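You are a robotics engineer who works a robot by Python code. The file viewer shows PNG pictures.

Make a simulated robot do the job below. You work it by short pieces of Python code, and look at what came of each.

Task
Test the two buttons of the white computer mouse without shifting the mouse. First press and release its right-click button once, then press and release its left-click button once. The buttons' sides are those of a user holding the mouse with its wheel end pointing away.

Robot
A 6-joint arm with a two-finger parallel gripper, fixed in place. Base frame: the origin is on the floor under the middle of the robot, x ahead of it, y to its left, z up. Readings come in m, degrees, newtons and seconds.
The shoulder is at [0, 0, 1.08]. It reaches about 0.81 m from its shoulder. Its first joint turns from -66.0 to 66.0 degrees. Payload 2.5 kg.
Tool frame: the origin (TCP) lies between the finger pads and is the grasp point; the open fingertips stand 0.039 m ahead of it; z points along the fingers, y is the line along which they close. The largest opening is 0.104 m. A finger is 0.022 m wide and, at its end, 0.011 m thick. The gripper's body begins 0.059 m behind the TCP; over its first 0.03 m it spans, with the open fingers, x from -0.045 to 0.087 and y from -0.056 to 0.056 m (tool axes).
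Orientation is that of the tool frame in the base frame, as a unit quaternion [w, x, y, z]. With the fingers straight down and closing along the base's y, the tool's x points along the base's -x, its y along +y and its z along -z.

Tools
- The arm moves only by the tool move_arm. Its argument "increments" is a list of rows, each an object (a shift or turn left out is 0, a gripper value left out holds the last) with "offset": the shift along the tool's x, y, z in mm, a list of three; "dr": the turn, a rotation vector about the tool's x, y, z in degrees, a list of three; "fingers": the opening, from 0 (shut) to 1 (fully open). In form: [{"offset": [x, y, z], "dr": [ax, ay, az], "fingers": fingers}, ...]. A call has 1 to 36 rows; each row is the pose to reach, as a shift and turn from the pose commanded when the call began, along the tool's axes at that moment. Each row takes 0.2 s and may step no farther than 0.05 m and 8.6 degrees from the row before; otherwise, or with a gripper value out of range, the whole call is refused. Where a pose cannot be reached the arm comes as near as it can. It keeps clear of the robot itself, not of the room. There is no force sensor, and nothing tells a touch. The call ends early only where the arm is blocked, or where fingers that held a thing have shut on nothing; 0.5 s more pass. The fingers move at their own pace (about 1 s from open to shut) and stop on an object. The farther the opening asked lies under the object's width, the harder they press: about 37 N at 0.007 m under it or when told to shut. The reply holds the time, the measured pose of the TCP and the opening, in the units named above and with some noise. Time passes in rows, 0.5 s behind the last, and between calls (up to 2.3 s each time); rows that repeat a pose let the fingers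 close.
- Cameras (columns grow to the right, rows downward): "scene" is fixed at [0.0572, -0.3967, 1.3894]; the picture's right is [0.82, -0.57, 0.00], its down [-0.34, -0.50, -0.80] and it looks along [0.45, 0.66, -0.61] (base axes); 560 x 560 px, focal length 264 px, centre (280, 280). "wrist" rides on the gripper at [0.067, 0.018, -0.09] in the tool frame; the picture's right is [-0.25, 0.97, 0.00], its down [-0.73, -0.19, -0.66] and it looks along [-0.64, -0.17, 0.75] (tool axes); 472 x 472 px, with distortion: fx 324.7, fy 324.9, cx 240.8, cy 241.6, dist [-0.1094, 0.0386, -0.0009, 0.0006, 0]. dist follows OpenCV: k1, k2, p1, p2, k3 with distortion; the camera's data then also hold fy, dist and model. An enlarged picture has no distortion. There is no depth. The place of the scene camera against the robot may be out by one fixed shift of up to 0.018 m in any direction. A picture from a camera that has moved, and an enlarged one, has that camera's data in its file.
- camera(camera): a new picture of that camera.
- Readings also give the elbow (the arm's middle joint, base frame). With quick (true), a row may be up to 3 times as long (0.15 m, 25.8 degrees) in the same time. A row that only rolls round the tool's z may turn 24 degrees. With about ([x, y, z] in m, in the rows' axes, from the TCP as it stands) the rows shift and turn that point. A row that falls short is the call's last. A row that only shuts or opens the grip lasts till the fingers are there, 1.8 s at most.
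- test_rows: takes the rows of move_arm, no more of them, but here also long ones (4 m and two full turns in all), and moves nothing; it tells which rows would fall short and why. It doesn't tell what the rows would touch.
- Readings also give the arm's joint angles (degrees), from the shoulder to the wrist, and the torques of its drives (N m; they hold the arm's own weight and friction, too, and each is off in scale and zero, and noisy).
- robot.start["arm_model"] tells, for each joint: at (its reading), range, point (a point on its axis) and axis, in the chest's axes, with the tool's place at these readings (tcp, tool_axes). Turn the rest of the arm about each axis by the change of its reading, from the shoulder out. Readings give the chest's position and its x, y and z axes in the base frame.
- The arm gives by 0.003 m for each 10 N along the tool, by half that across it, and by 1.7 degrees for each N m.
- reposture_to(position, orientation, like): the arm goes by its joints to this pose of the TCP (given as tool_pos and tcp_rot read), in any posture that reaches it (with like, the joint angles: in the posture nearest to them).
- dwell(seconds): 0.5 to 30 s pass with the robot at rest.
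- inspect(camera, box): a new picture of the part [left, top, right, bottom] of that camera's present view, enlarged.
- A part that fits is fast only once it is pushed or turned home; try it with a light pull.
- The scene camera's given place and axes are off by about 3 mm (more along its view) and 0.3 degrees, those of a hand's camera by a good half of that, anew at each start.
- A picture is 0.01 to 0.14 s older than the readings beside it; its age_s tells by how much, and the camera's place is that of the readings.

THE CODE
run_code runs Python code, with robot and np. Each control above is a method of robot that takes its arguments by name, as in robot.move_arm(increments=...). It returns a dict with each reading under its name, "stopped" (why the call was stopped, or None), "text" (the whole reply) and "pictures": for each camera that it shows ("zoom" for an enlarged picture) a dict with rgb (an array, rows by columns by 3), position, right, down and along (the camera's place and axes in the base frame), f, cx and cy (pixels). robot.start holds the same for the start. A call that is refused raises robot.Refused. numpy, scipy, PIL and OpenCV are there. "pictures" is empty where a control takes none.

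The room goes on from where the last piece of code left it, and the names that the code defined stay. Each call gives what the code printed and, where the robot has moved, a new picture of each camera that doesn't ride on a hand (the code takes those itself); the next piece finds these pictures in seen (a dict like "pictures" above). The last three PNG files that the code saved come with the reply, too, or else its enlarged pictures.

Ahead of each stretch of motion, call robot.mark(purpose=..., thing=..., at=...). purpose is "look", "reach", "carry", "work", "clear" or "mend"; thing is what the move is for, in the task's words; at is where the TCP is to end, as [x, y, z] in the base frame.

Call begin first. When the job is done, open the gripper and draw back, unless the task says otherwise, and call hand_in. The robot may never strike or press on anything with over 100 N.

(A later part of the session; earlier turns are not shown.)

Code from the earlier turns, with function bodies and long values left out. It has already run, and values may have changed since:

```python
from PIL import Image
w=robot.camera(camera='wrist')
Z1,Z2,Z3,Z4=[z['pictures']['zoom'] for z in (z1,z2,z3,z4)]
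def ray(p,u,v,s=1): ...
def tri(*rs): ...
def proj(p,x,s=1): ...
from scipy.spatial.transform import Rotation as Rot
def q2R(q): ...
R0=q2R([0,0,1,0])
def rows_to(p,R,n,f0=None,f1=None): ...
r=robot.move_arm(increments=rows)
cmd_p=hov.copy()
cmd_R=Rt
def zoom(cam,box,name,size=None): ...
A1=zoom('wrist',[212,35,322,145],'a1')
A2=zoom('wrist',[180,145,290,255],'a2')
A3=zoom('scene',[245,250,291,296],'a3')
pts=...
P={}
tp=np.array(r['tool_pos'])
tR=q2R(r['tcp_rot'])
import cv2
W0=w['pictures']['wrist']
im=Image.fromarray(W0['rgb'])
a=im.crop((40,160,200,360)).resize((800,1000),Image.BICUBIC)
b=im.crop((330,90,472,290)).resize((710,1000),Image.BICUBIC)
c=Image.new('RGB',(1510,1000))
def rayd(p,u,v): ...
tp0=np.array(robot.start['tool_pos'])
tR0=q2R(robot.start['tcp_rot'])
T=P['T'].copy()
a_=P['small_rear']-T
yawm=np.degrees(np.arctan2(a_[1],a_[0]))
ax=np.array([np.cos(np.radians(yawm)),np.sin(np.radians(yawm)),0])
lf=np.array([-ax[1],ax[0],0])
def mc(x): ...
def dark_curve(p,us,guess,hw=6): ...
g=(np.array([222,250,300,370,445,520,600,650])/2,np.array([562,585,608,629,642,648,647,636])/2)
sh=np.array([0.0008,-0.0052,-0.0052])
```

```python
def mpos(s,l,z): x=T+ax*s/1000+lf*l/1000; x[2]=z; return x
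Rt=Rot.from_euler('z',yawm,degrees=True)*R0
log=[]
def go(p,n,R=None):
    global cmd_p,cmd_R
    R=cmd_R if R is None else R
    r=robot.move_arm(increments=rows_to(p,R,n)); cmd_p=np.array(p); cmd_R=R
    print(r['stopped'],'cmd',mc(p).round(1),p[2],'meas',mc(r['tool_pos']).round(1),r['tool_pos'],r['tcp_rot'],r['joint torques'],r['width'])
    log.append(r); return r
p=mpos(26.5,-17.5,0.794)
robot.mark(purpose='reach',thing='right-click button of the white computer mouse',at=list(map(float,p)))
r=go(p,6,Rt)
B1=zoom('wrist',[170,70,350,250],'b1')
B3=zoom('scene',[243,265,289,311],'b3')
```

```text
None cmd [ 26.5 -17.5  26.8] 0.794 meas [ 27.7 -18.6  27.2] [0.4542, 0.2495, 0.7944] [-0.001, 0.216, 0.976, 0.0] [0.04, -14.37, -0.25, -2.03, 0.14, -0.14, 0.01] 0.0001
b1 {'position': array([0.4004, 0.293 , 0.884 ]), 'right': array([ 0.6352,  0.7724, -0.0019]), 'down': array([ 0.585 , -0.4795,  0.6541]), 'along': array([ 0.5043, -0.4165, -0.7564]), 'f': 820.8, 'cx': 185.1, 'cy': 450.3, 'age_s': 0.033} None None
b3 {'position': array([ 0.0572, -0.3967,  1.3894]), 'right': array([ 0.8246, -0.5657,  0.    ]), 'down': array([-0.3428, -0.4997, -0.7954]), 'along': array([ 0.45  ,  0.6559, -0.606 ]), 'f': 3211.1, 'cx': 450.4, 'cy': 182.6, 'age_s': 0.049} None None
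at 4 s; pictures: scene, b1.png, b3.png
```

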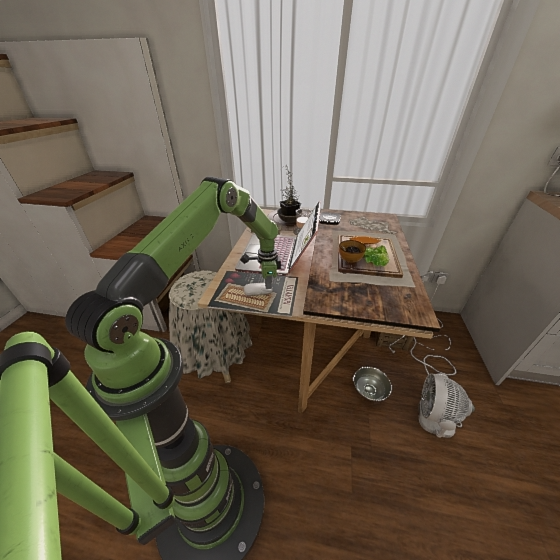

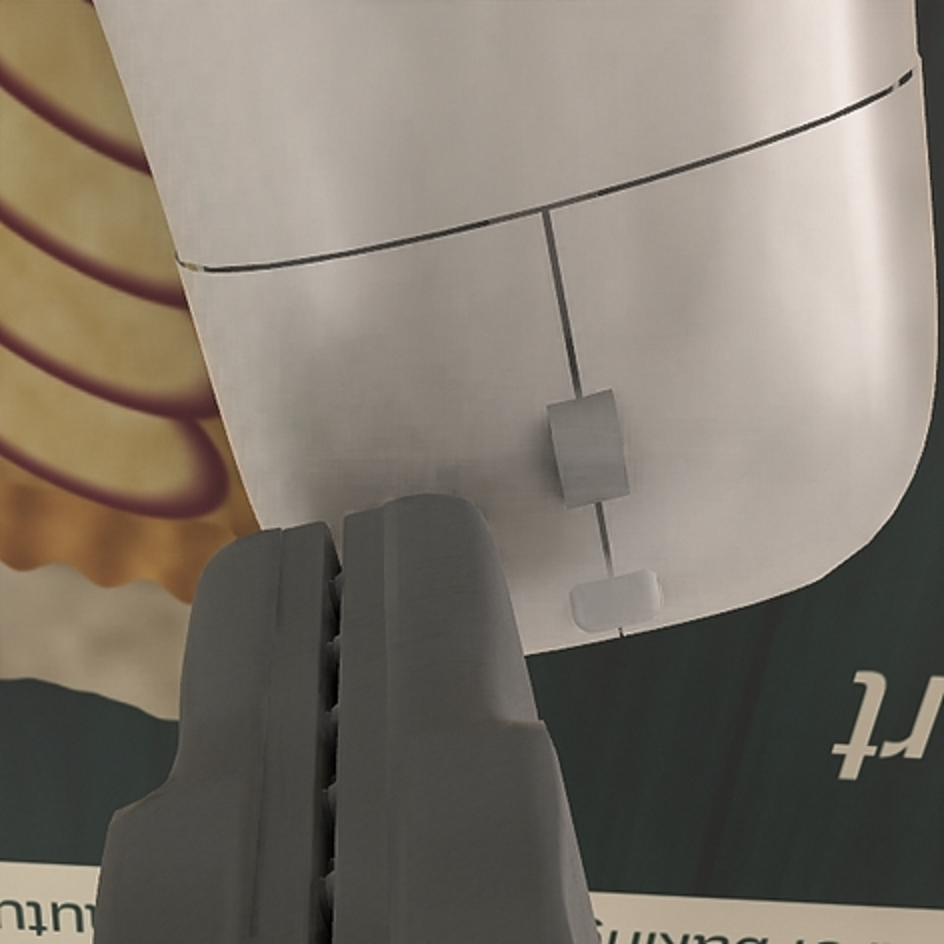

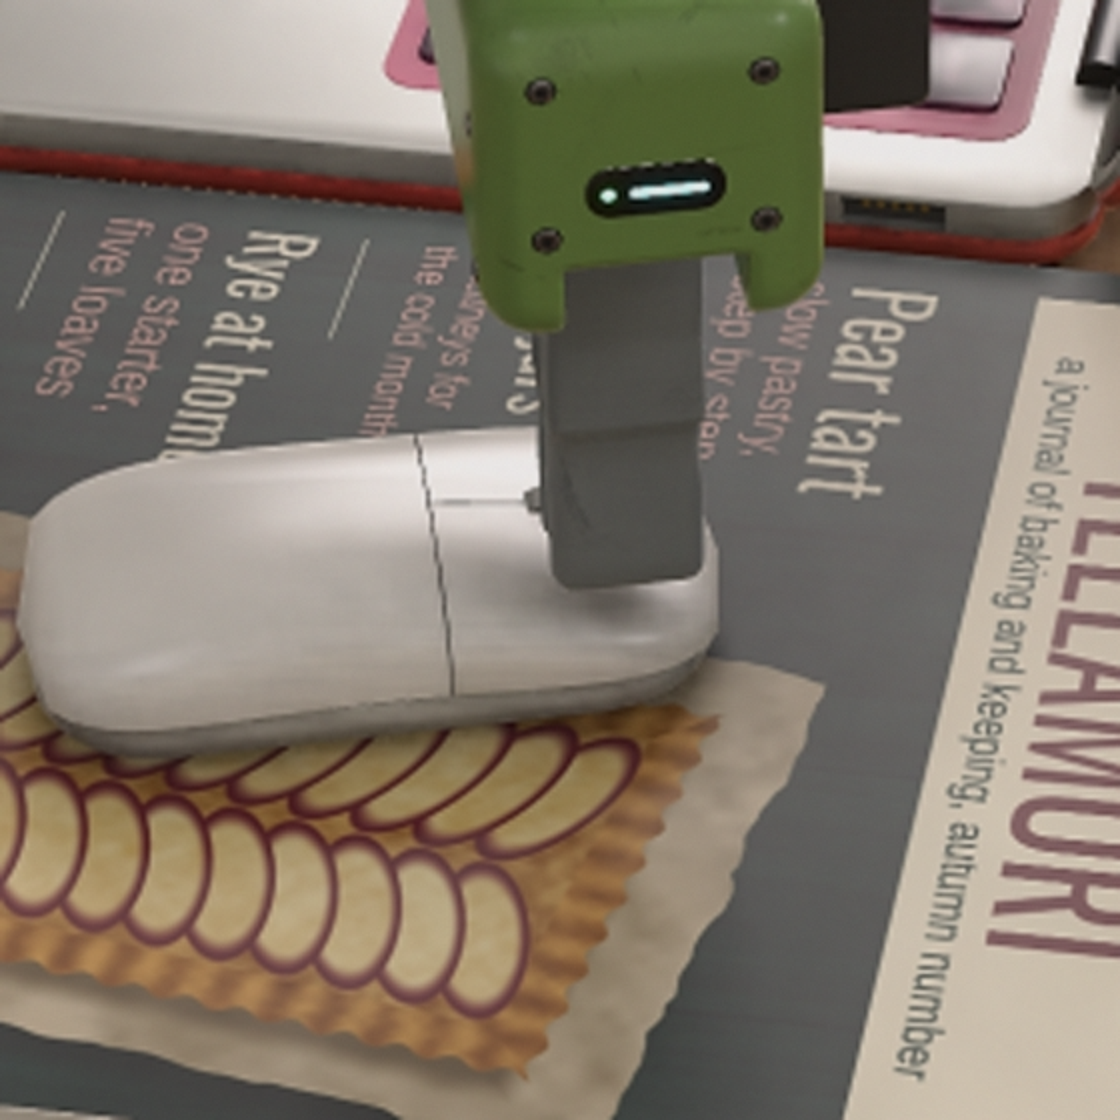

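```python
obs={'T':(545,208),'wheel_rearR':(546,405),'wheel_rearL':(611,389),'wheel_rearC':(579,398),'small_rear':(611,576)}
for k,uv in obs.items():
    rb=ray(B1,*uv,2)
    print(k,proj(B1,P[k],2).round(1),uv,'all',mc(tri(*pts[k][1:],rb)[0]).round(1),'A+B',mc(tri(pts[k][2],rb)[0]).round(1),np.array(tri(pts[k][2],rb)[1]))
# finger tip corners
for uv in ((335,517),(280,529),(385,503),(430,494),(462,499),(240,537),(215,553)):
    o,d=ray(B1,*uv,2); print(uv,mc(o+d*(-0.1122)/d[2]).round(1))
o,d=ray(B3,562,585,2); print('outer rear corner',mc(tri((o+sh,d),ray(B1,222,546,2))[0]), tri((o+sh,d),ray(B1,222,546,2))[1])
B2=zoom('wrist',[230,125,310,205],'b2')
```

```text
T [542.3 205. ] (545, 208) all [ 0.1  0.1 -0.1] A+B [-0.5  0.1  2.1] [0.0001 0.0001]
wheel_rearR [543.1 402.3] (546, 405) all [15.  -2.5 -2. ] A+B [14.4 -2.5 -0.2] [0.0001 0.0001]
wheel_rearL [610.1 385.6] (611, 389) all [15.   2.5 -2. ] A+B [14.4  2.5 -0.4] [0. 0.]
wheel_rearC [577.7 393.4] (579, 398) all [15.1  0.1 -2.1] A+B [14.4  0.   0. ] [0. 0.]
small_rear [609.3 573.4] (611, 576) all [33.5  0.  -6.7] A+B [33.1 -0.  -5.6] [0.0001 0.0001]
(335, 517) [ 16.9 -19.3   4.6]
(280, 529) [ 16.8 -23.6   4.6]
(385, 503) [ 16.7 -15.4   4.6]
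(430, 494) [ 16.9 -12.    4.6]
(462, 499) [17.9 -9.8  4.6]
(240, 537) [ 16.7 -26.8   4.6]
(215, 553) [ 17.5 -29.    4.6]
outer rear corner [ 16.9298 -28.426    4.263 ] [np.float64(0.00028003298624611434), np.float64(0.00028003298624615396)]
b2 {'position': array([0.4004, 0.293 , 0.884 ]), 'right': array([ 0.6352,  0.7724, -0.0019]), 'down': array([ 0.585 , -0.4795,  0.6541]), 'along': array([ 0.5043, -0.4165, -0.7564]), 'f': 1870.0, 'cx': 64.8, 'cy': 682.8, 'age_s': 0.033} None None
at 4 s; pictures: b2.png
```

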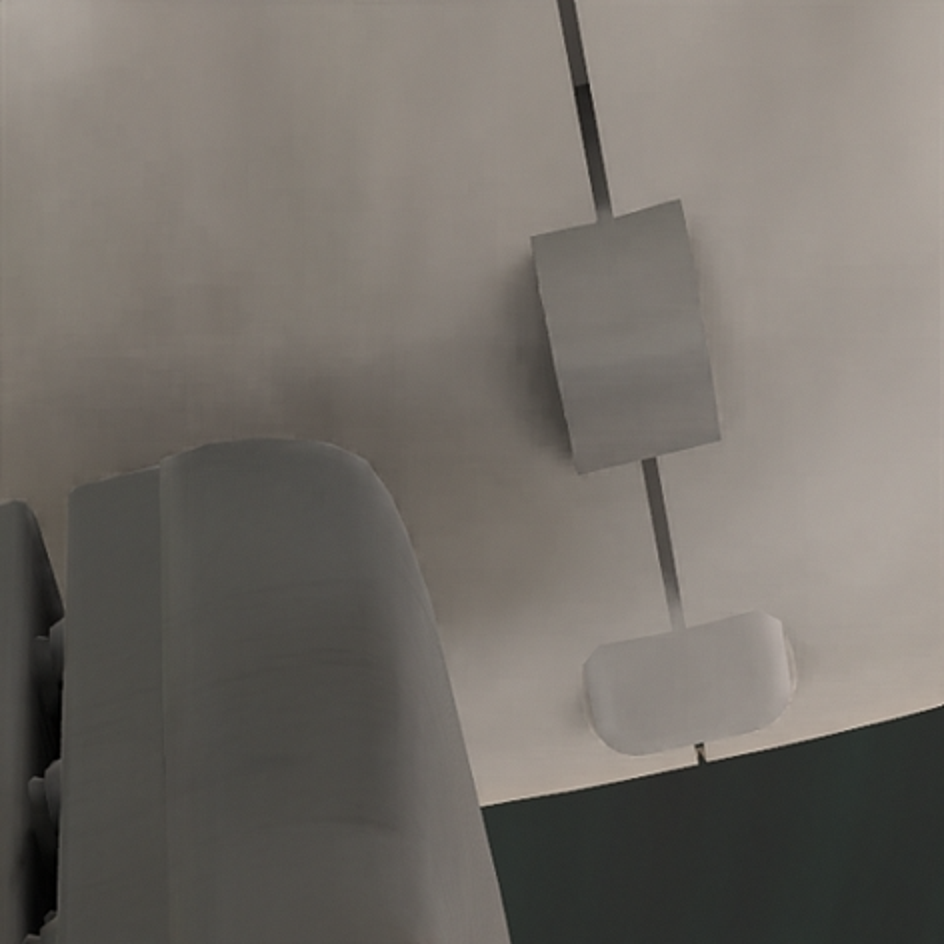

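```python
p=mpos(26.5,-17.5,0.7835)
robot.mark(purpose='work',thing='right-click button of the white computer mouse',at=list(map(float,p)))
r=go(p,5)
C1=zoom('wrist',[170,70,350,250],'c1')
C2=zoom('wrist',[230,135,310,215],'c2')
C3=zoom('scene',[243,265,289,311],'c3')
```

```text
None cmd [ 26.5 -17.5  16.3] 0.7835 meas [ 28.3 -17.2  17.4] [0.4553, 0.2505, 0.7846] [-0.002, 0.216, 0.976, 0.002] [0.81, -10.9, -0.01, -2.52, 0.02, -0.28, -0.06] 0.0001
c1 {'position': array([0.3998, 0.293 , 0.8735]), 'right': array([0.6352, 0.7724, 0.0002]), 'down': array([ 0.5851, -0.4813,  0.6527]), 'along': array([ 0.5043, -0.4145, -0.7576]), 'f': 820.8, 'cx': 185.1, 'cy': 450.3, 'age_s': 0.03} None None
c2 {'position': array([0.3998, 0.293 , 0.8735]), 'right': array([0.6352, 0.7724, 0.0002]), 'down': array([ 0.5851, -0.4813,  0.6527]), 'along': array([ 0.5043, -0.4145, -0.7576]), 'f': 1880.2, 'cx': 64.2, 'cy': 626.2, 'age_s': 0.03} None None
c3 {'position': array([ 0.0571, -0.3967,  1.3894]), 'right': array([ 0.8246, -0.5657,  0.    ]), 'down': array([-0.3428, -0.4997, -0.7955]), 'along': array([ 0.45 ,  0.656, -0.606]), 'f': 3211.1, 'cx': 450.4, 'cy': 182.6, 'age_s': 0.046} None None
at 5 s; pictures: scene, c1.png, c2.png, c3.png
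```

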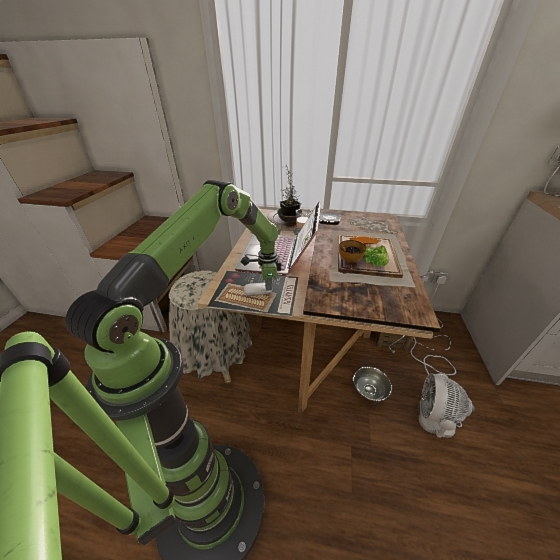

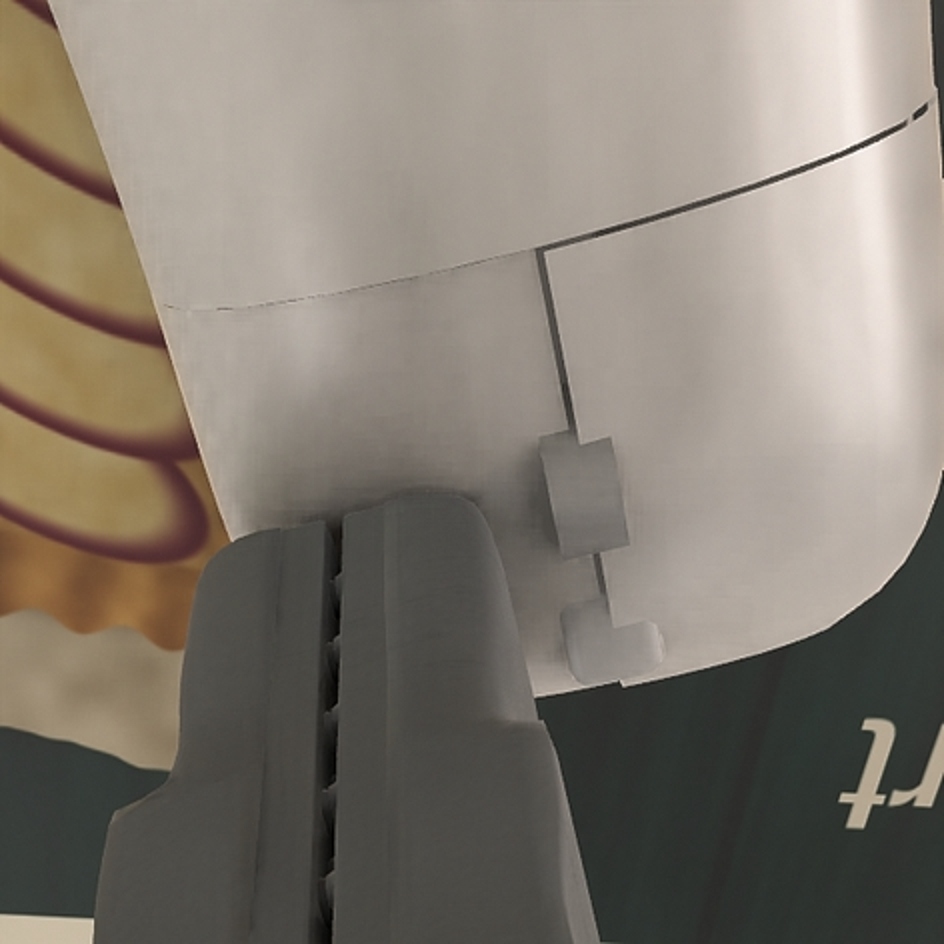

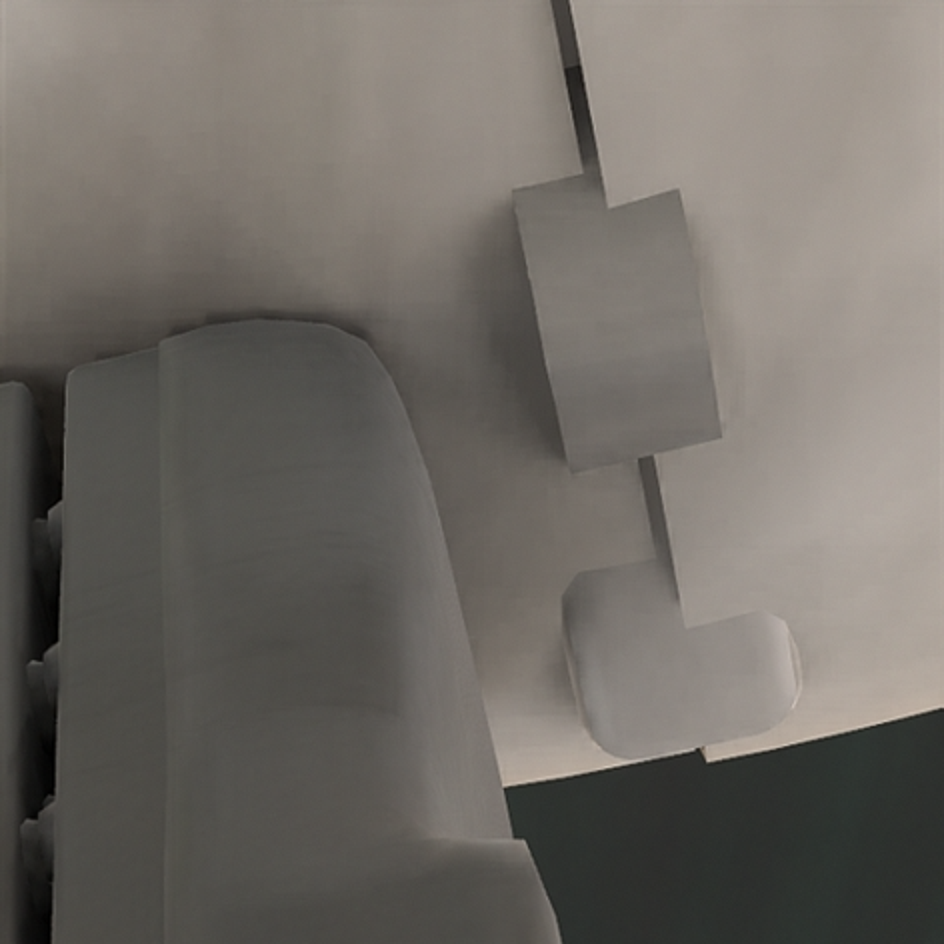

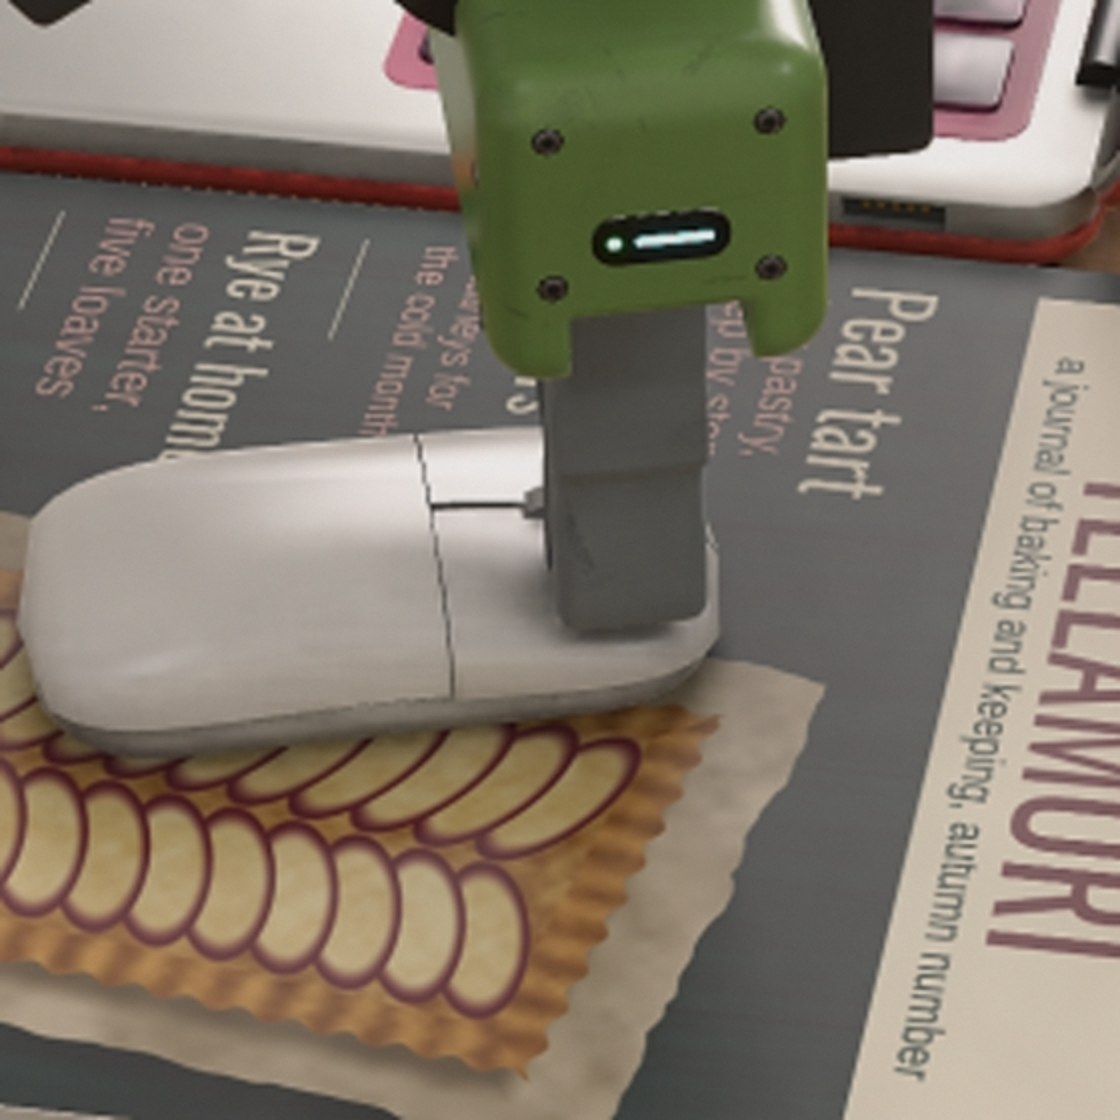

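```python
def shift(Pa,Pb,box,m=40):
    l,t,r_,b=[int(v/2) for v in box]
    ga=cv2.GaussianBlur(Pa['rgb'].astype(np.float32).mean(2),(0,0),1); gb=cv2.GaussianBlur(Pb['rgb'].astype(np.float32).mean(2),(0,0),1)
    l0=max(l-m,0);t0=max(t-m,0)
    res=cv2.matchTemplate(gb[t0:b+m,l0:r_+m],ga[t:b,l:r_],cv2.TM_CCOEFF_NORMED)
    _,mx,_,(x,y)=cv2.minMaxLoc(res)
    sp=lambda a,b,c:0.5*(a-c)/(a-2*b+c)
    return np.array([x+sp(*res[y,x-1:x+2])+l0-l,y+sp(*res[y-1:y+2,x])+t0-t])*2,mx
print('gripper',shift(B3,C3,(510,60,790,260)))
g=mpos(27,-17.5-45,0.794+0.075); print('expected',proj(B3,g-[0,0,0.0105],2)-proj(B3,g,2))
print('mouse rear',shift(B3,C3,(16,440,380,770),6))
x=mpos(44,0,T[2]-0.012); print('px per mm travel',proj(C2,x-[0,0,0.001],2)-proj(C2,x,2),proj(C2,x,2))
```

```text
gripper (array([ 5.8585, 48.6329], dtype=float32), 0.9764871597290039)
expected [ 1.6422 61.2619]
mouse rear (array([0.2746, 0.0812], dtype=float32), 0.9991866946220398)
px per mm travel [ -3.2309 -14.9146] [737.4497 828.7876]
at 5 s; pictures: none, as the robot has not moved
```

```python
def path(ps):
    global cmd_p
    rows=[{'offset':list(map(float,cmd_R.inv().apply(p-cmd_p)*1000))} for p in ps]
    r=robot.move_arm(increments=rows); cmd_p=np.array(ps[-1])
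    print(r['stopped'],'cmd',mc(cmd_p).round(1),'meas',mc(r['tool_pos']).round(1),r['tool_pos'],r['joint torques'])
    return r
robot.mark(purpose='clear',thing='right-click button of the white computer mouse',at=list(map(float,mpos(26.5,-17.5,0.798))))
r=go(mpos(26.5,-17.5,0.798),3)
pe=mpos(26.5,19.3,0.794)
robot.mark(purpose='reach',thing='left-click button of the white computer mouse',at=list(map(float,pe)))
r=path([mpos(26.5,-13.5,0.7995),mpos(26.5,-4.5,0.800),mpos(26.5,6.5,0.7995),mpos(26.5,15.5,0.7975),pe])
D1=zoom('wrist',[120,70,330,280],'d1')
D3=zoom('scene',[243,265,289,311],'d3')
print('mouse rear',shift(B3,D3,(16,440,380,770),6))
```

```text
None cmd [ 26.5 -17.5  30.8] 0.798 meas [ 26.2 -17.8  31.1] [0.4532, 0.2509, 0.7983] [-0.001, 0.215, 0.977, 0.0] [0.2, -14.05, 0.18, -2.64, 0.03, 0.04, -0.09] 0.0001
None cmd [26.5 19.3 26.8] meas [27.8 20.9 28.4] [0.4709, 0.2853, 0.7956] [-0.27, -14.49, 0.03, -2.98, 0.13, -0.09, -0.05]
d1 {'position': array([0.4168, 0.3285, 0.8845]), 'right': array([ 0.6362,  0.7716, -0.0026]), 'down': array([ 0.5851, -0.4803,  0.6535]), 'along': array([ 0.503 , -0.4172, -0.7569]), 'f': 701.9, 'cx': 272.4, 'cy': 386.7, 'age_s': 0.025} None None
d3 {'position': array([ 0.0572, -0.3967,  1.3894]), 'right': array([ 0.8246, -0.5657,  0.    ]), 'down': array([-0.3428, -0.4997, -0.7954]), 'along': array([ 0.45  ,  0.6559, -0.606 ]), 'f': 3211.1, 'cx': 450.4, 'cy': 182.6, 'age_s': 0.041} None None
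mouse rear (array([ 0.1596, -0.2228], dtype=float32), 0.9983325600624084)
at 8 s; pictures: scene, d1.png, d3.png
```

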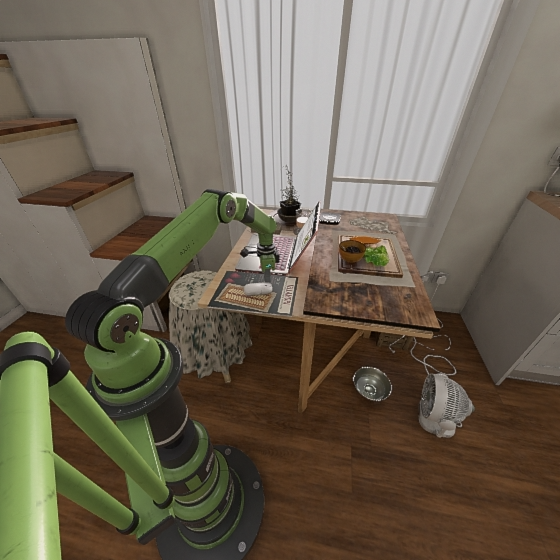

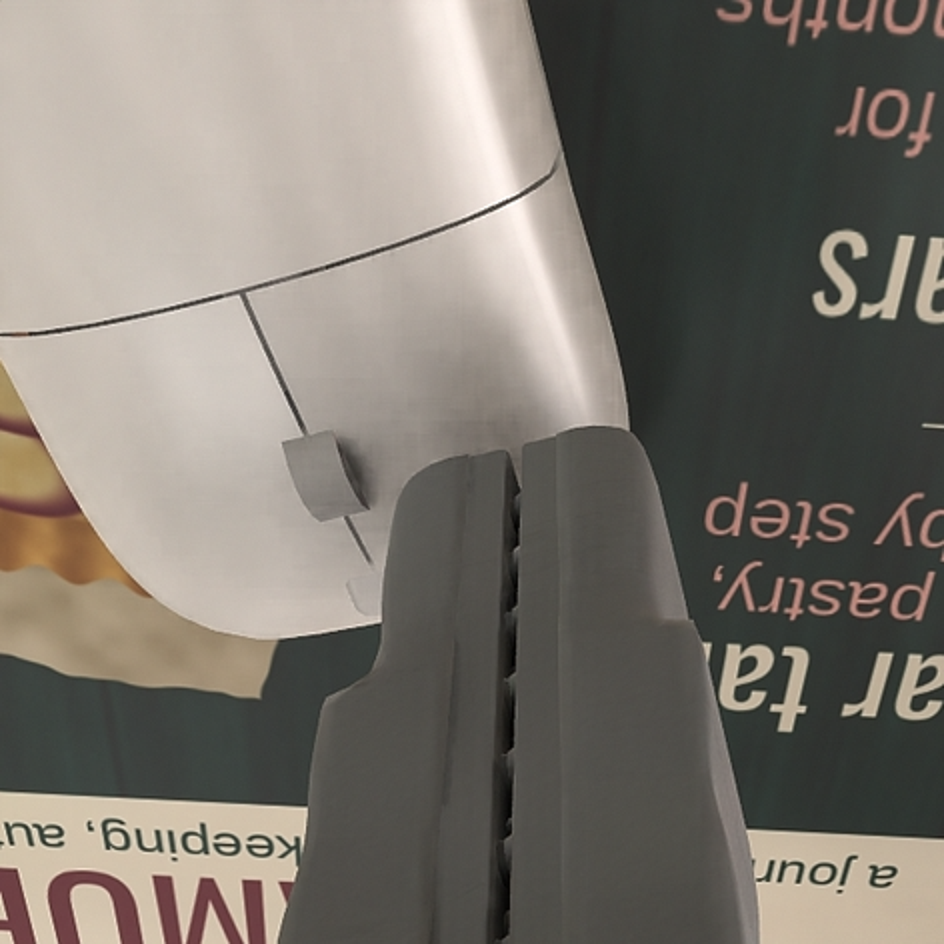

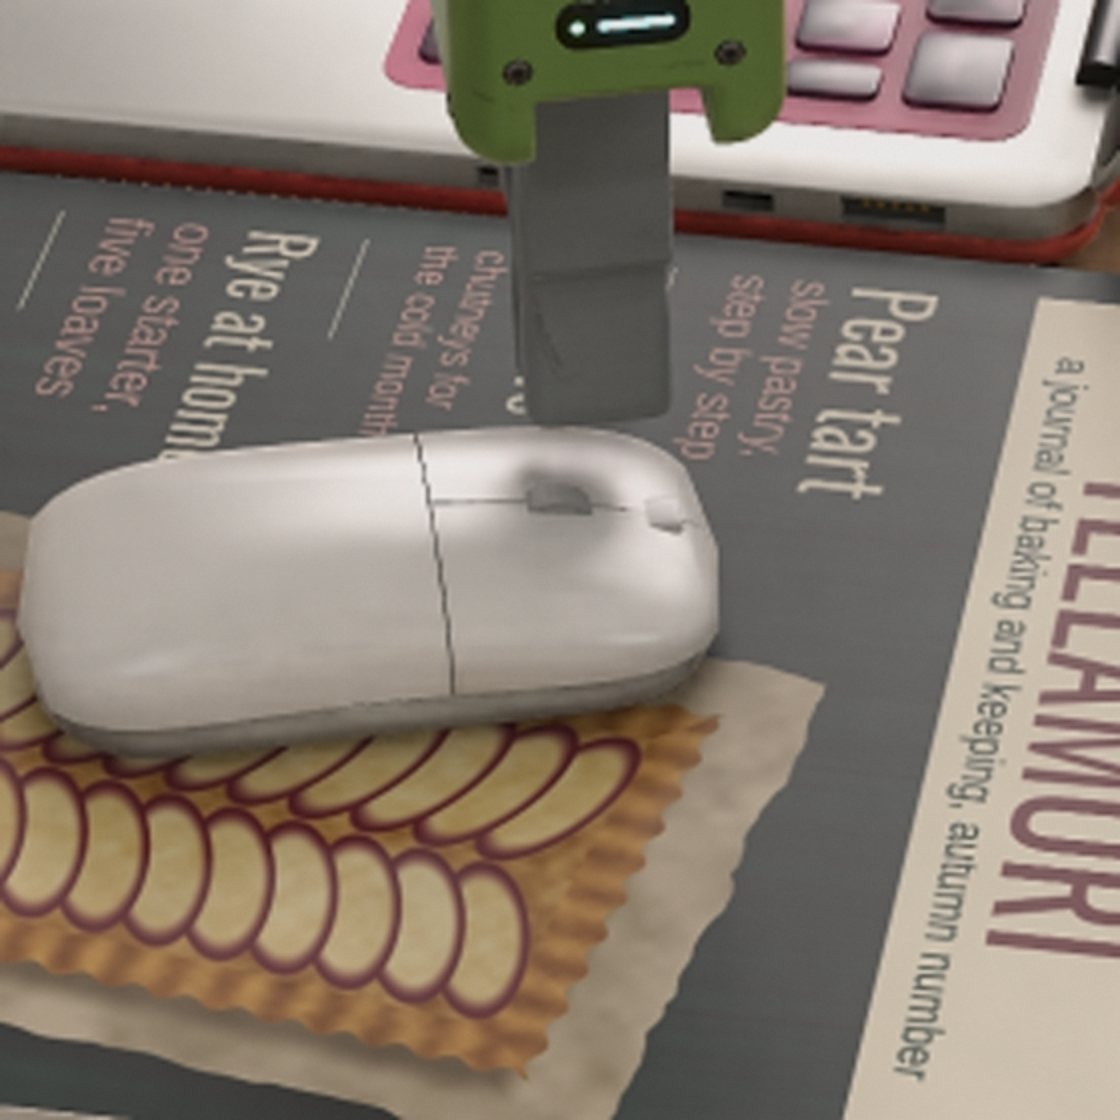

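```python
o,d=ray(D1,515,448,2); print('tip',mc(o+d*(-0.1122)/d[2]).round(1), proj(D1,T,2))
pe=mpos(26.5,18.0,0.7834)
robot.mark(purpose='work',thing='left-click button of the white computer mouse',at=list(map(float,pe)))
r=path([mpos(26.5,18.7,0.7929),mpos(26.5,18.0,0.7903),mpos(26.5,18.0,0.7872),mpos(26.5,18.0,0.7846),pe])
E1=zoom('wrist',[120,70,330,280],'e1')
E2=zoom('wrist',[150,125,250,225],'e2')
E3=zoom('scene',[243,265,289,311],'e3')
print('mouse rear',shift(B3,E3,(16,440,380,770),6))
```

```text
tip [17.  19.6  5.1] [242.0842 297.5517]
None cmd [26.5 18.  16.2] meas [28.2 18.8 17.3] [0.4704, 0.2832, 0.7845] [-0.6, -12.41, -0.02, -2.24, 0.37, -0.21, 0.02]
e1 {'position': array([0.4171, 0.3261, 0.8745]), 'right': array([ 0.6351,  0.7725, -0.0009]), 'down': array([ 0.5837, -0.4792,  0.6555]), 'along': array([ 0.5059, -0.4169, -0.7552]), 'f': 701.9, 'cx': 272.4, 'cy': 386.7, 'age_s': 0.022} None None
e2 {'position': array([0.4171, 0.3261, 0.8745]), 'right': array([ 0.6351,  0.7725, -0.0009]), 'down': array([ 0.5837, -0.4792,  0.6555]), 'along': array([ 0.5059, -0.4169, -0.7552]), 'f': 1496.0, 'cx': 428.4, 'cy': 548.2, 'age_s': 0.022} None None
e3 {'position': array([ 0.0571, -0.3967,  1.3894]), 'right': array([ 0.8246, -0.5657,  0.    ]), 'down': array([-0.3428, -0.4997, -0.7955]), 'along': array([ 0.45 ,  0.656, -0.606]), 'f': 3211.1, 'cx': 450.4, 'cy': 182.6, 'age_s': 0.038} None None
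mouse rear (array([-1.0211, -0.0248], dtype=float32), 0.9981899857521057)
at 9 s; pictures: scene, e1.png, e2.png, e3.png
```

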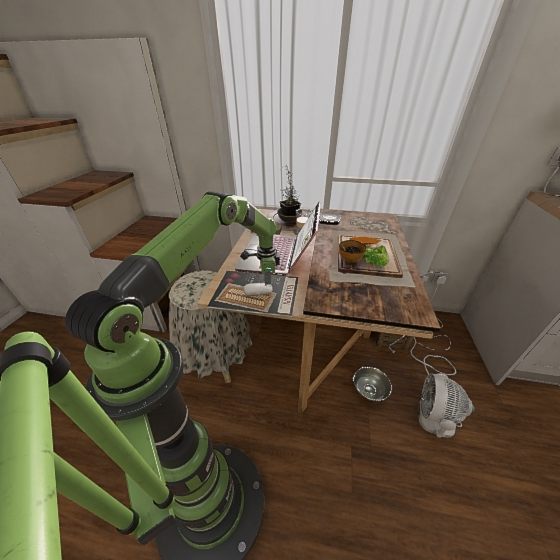

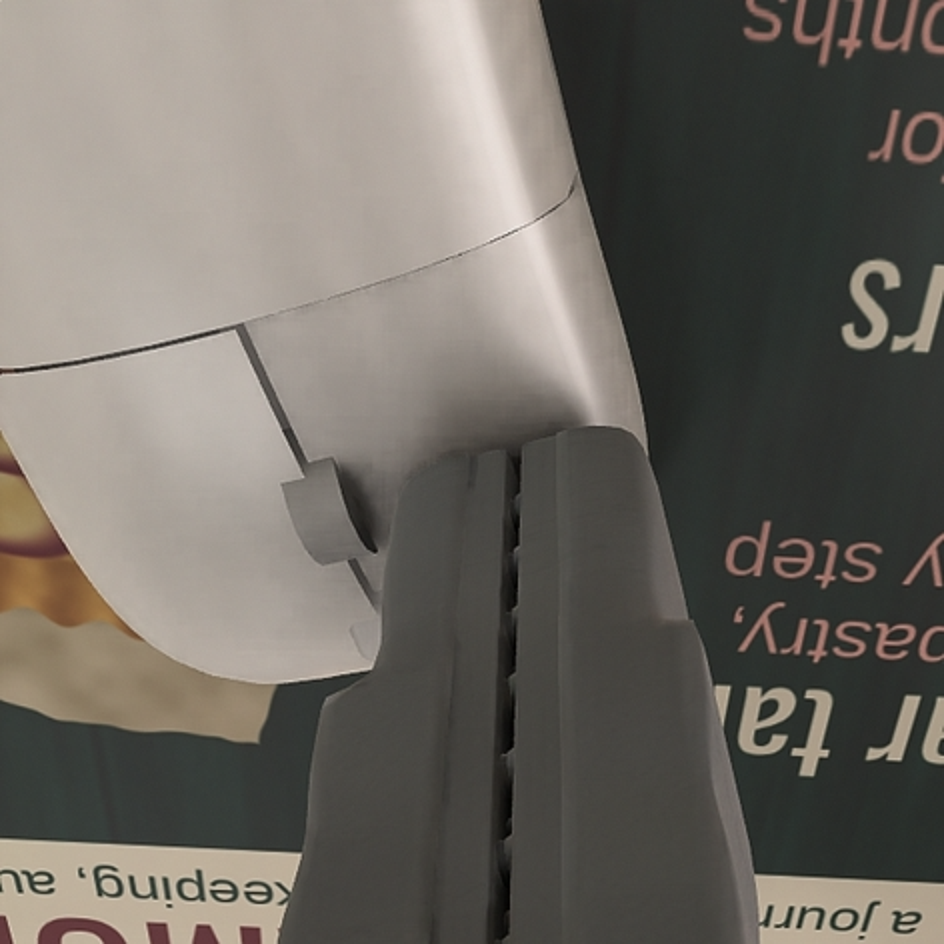

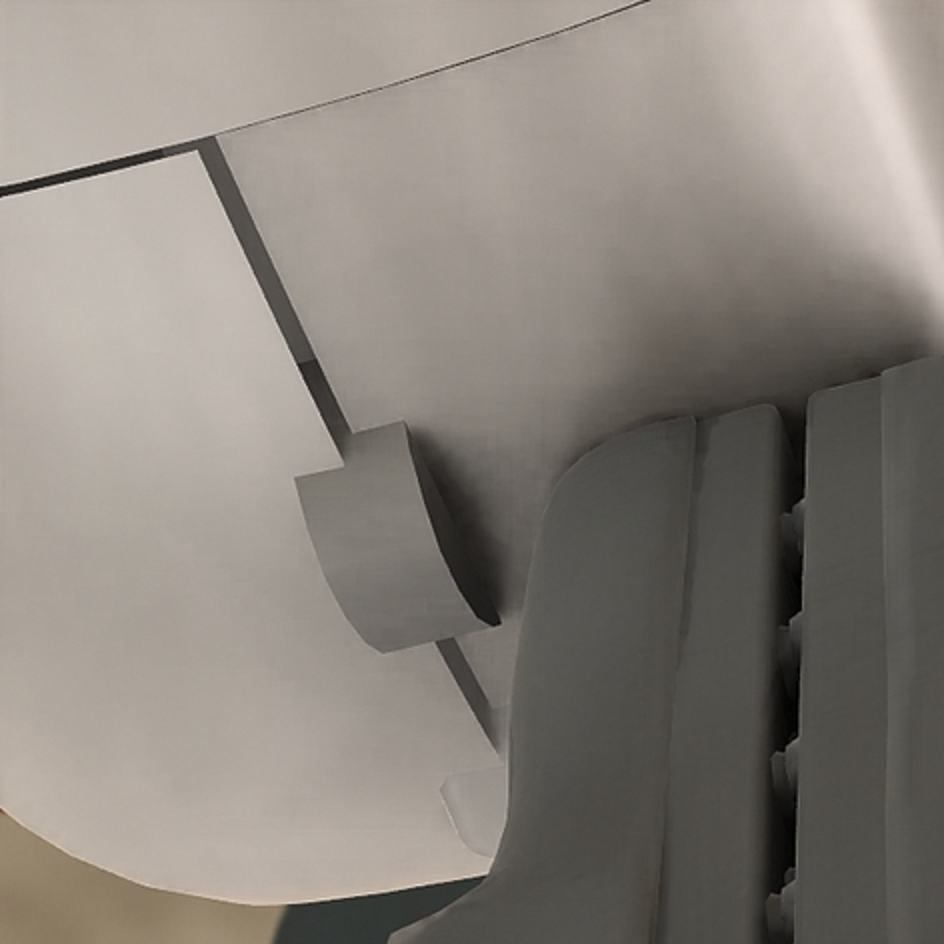

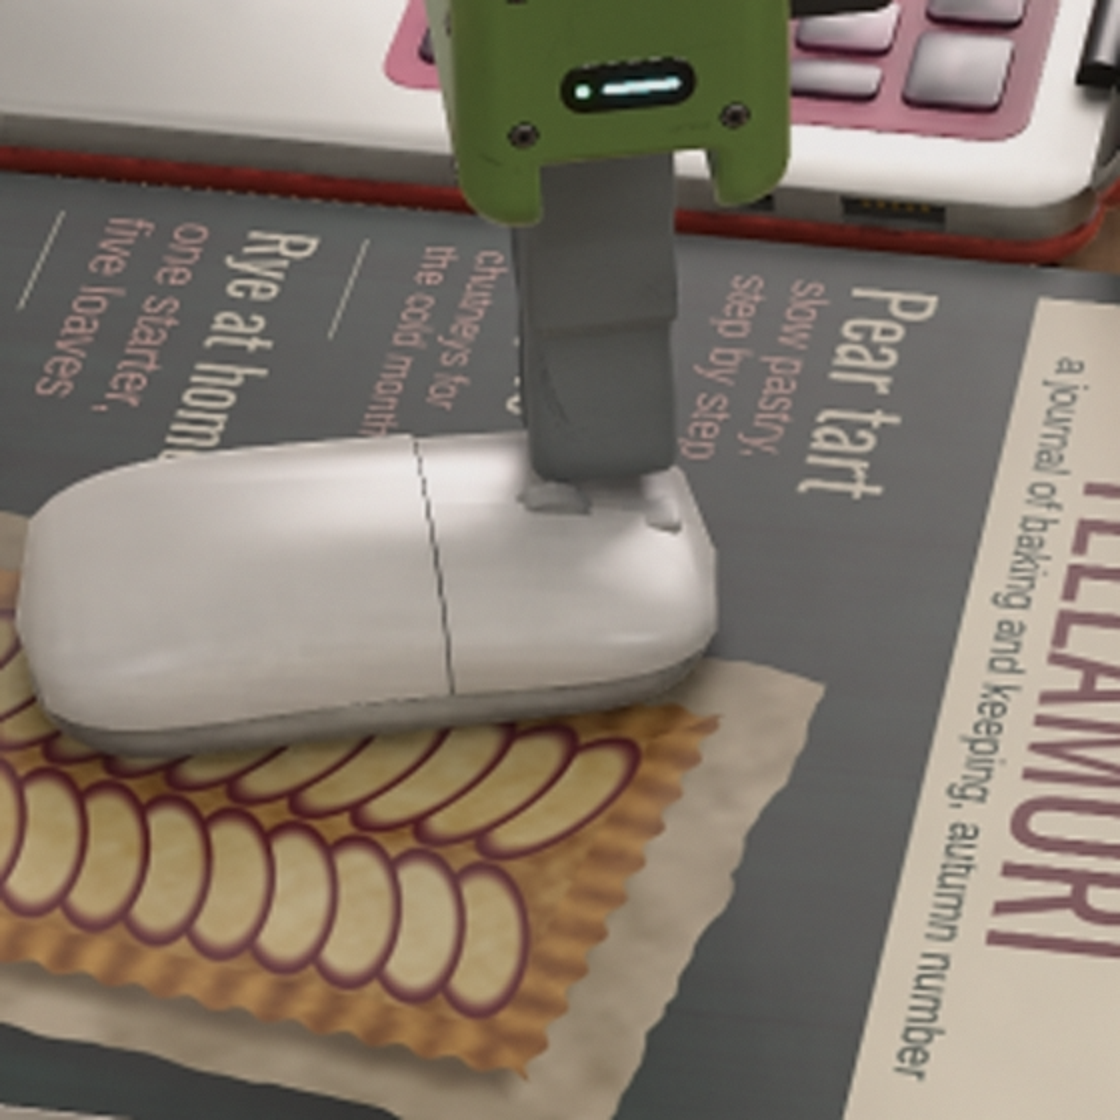

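```python
way=[(26.5,18,0.789,0),(26.5,18,0.803,0),(25,18,0.826,0),(20,18,0.853,0.25),(12,18,0.880,0.5),(3,18,0.903,0.75),(-3,18,0.918,1),(-5,18,0.924,1)]
pe=mpos(*way[-1][:3])
robot.mark(purpose='clear',thing='left-click button of the white computer mouse',at=list(map(float,pe)))
rows=[{'offset':list(map(float,cmd_R.inv().apply(mpos(s,l,z)-cmd_p)*1000)),'fingers':f} for s,l,z,f in way]
r=robot.move_arm(increments=rows); cmd_p=pe; print(r['text'])
F1=zoom('scene',[235,265,281,311],'f1')
F2=zoom('wrist',[140,40,320,220],'f2')
print('rear',shift(Z2,F1,(210,440,580,770),6),'front',shift(Z2,F1,(590,430,925,720),6))
```

```text
clock: 11.0
tool_pos: [0.4382, 0.2969, 0.9237]
tcp_rot: [0.0, 0.215, 0.977, -0.001]
width: 0.1032
joint angles: [-34.1, 54.6, 0.0, 66.8, -19.0, 68.9, 40.0]
joint torques: [0.74, -13.12, 0.26, -3.62, 0.06, 0.03, -0.08]
elbow: [0.2374, 0.161, 1.2518]
joints allow a turn about the tool's z of: [130.0, -210.0]
chest position: [-0.0013, 0.0001, 1.0797]
chest axes: [[1.0, 0.0, 0.0], [0.0, 1.0, 0.0], [0.0, 0.0, 1.0]]
f1 {'position': array([ 0.0572, -0.3967,  1.3894]), 'right': array([ 0.8246, -0.5657,  0.    ]), 'down': array([-0.3428, -0.4998, -0.7954]), 'along': array([ 0.45  ,  0.6559, -0.606 ]), 'f': 3211.1, 'cx': 547.8, 'cy': 182.6, 'age_s': 0.033} None None
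f2 {'position': array([0.3838, 0.3403, 1.0121]), 'right': array([ 0.6366,  0.7712, -0.001 ]), 'down': array([ 0.5812, -0.4788,  0.6581]), 'along': array([ 0.5071, -0.4195, -0.753 ]), 'f': 808.5, 'cx': 264.8, 'cy': 525.6, 'age_s': 0.051} None None
rear (array([-1.7527,  0.7939], dtype=float32), 0.9960687160491943) front (array([-3.4897,  1.4988], dtype=float32), 0.9960273504257202)
at 11 s; pictures: scene, f1.png, f2.png
```

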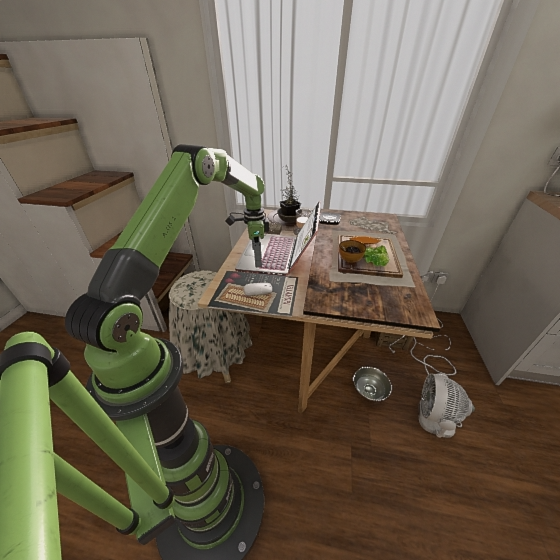

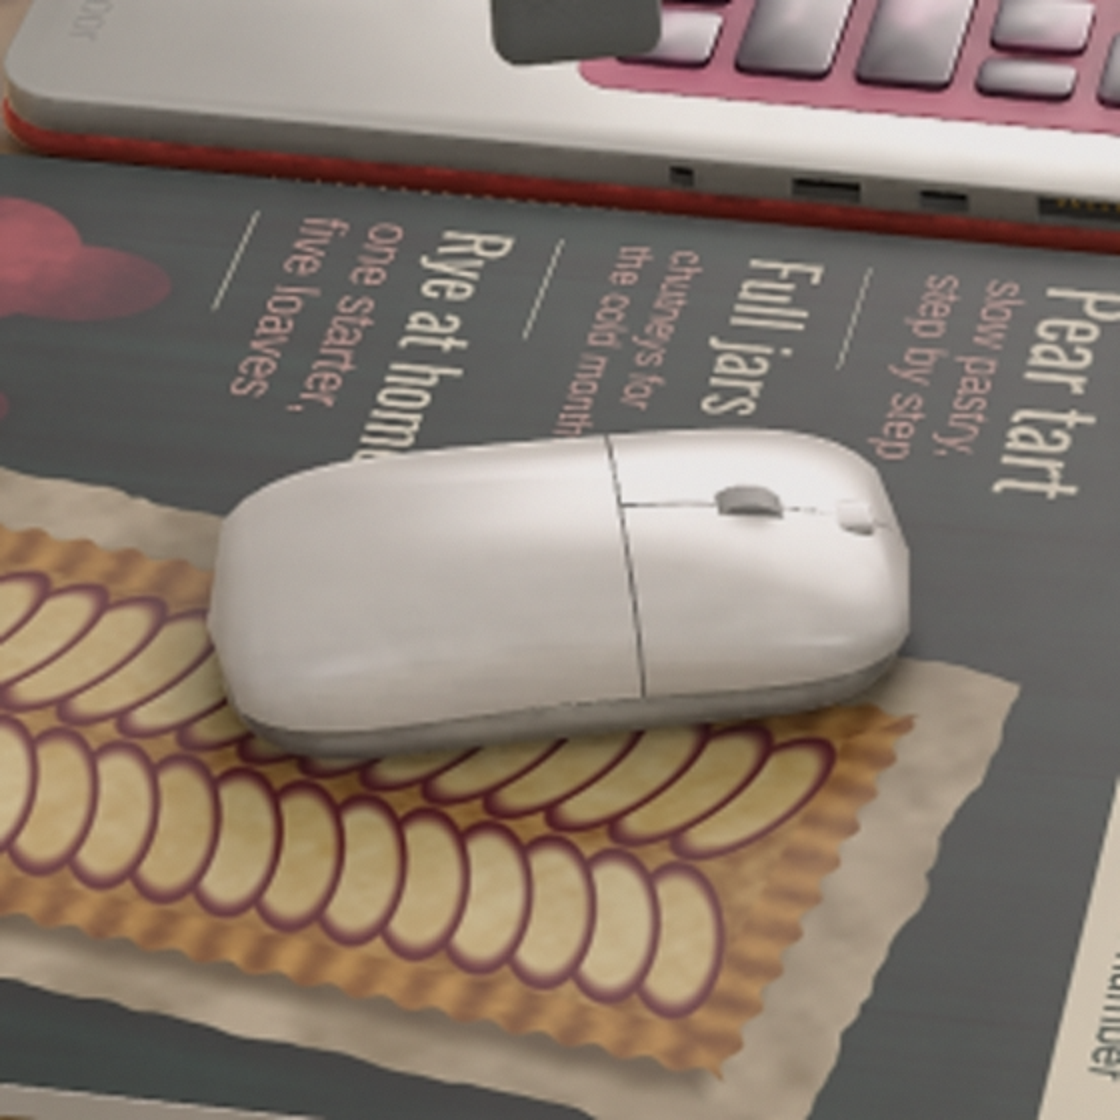

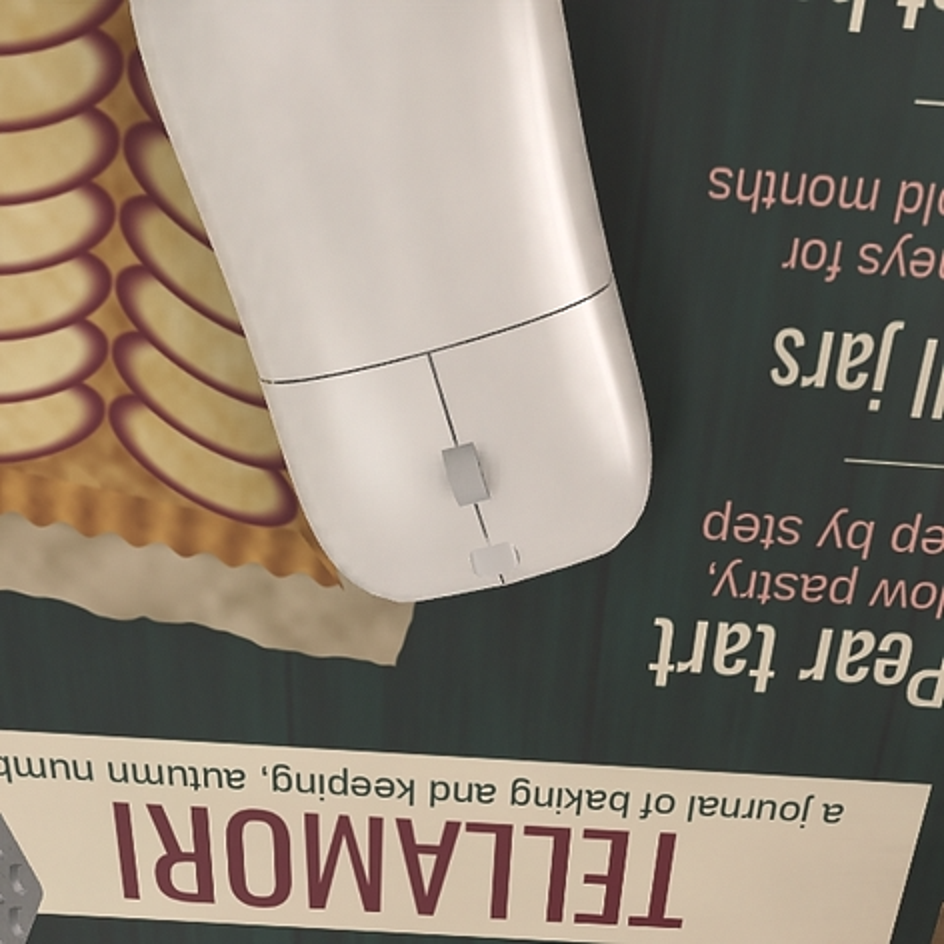

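Request:
hand_in()

```text
Handed in.
```

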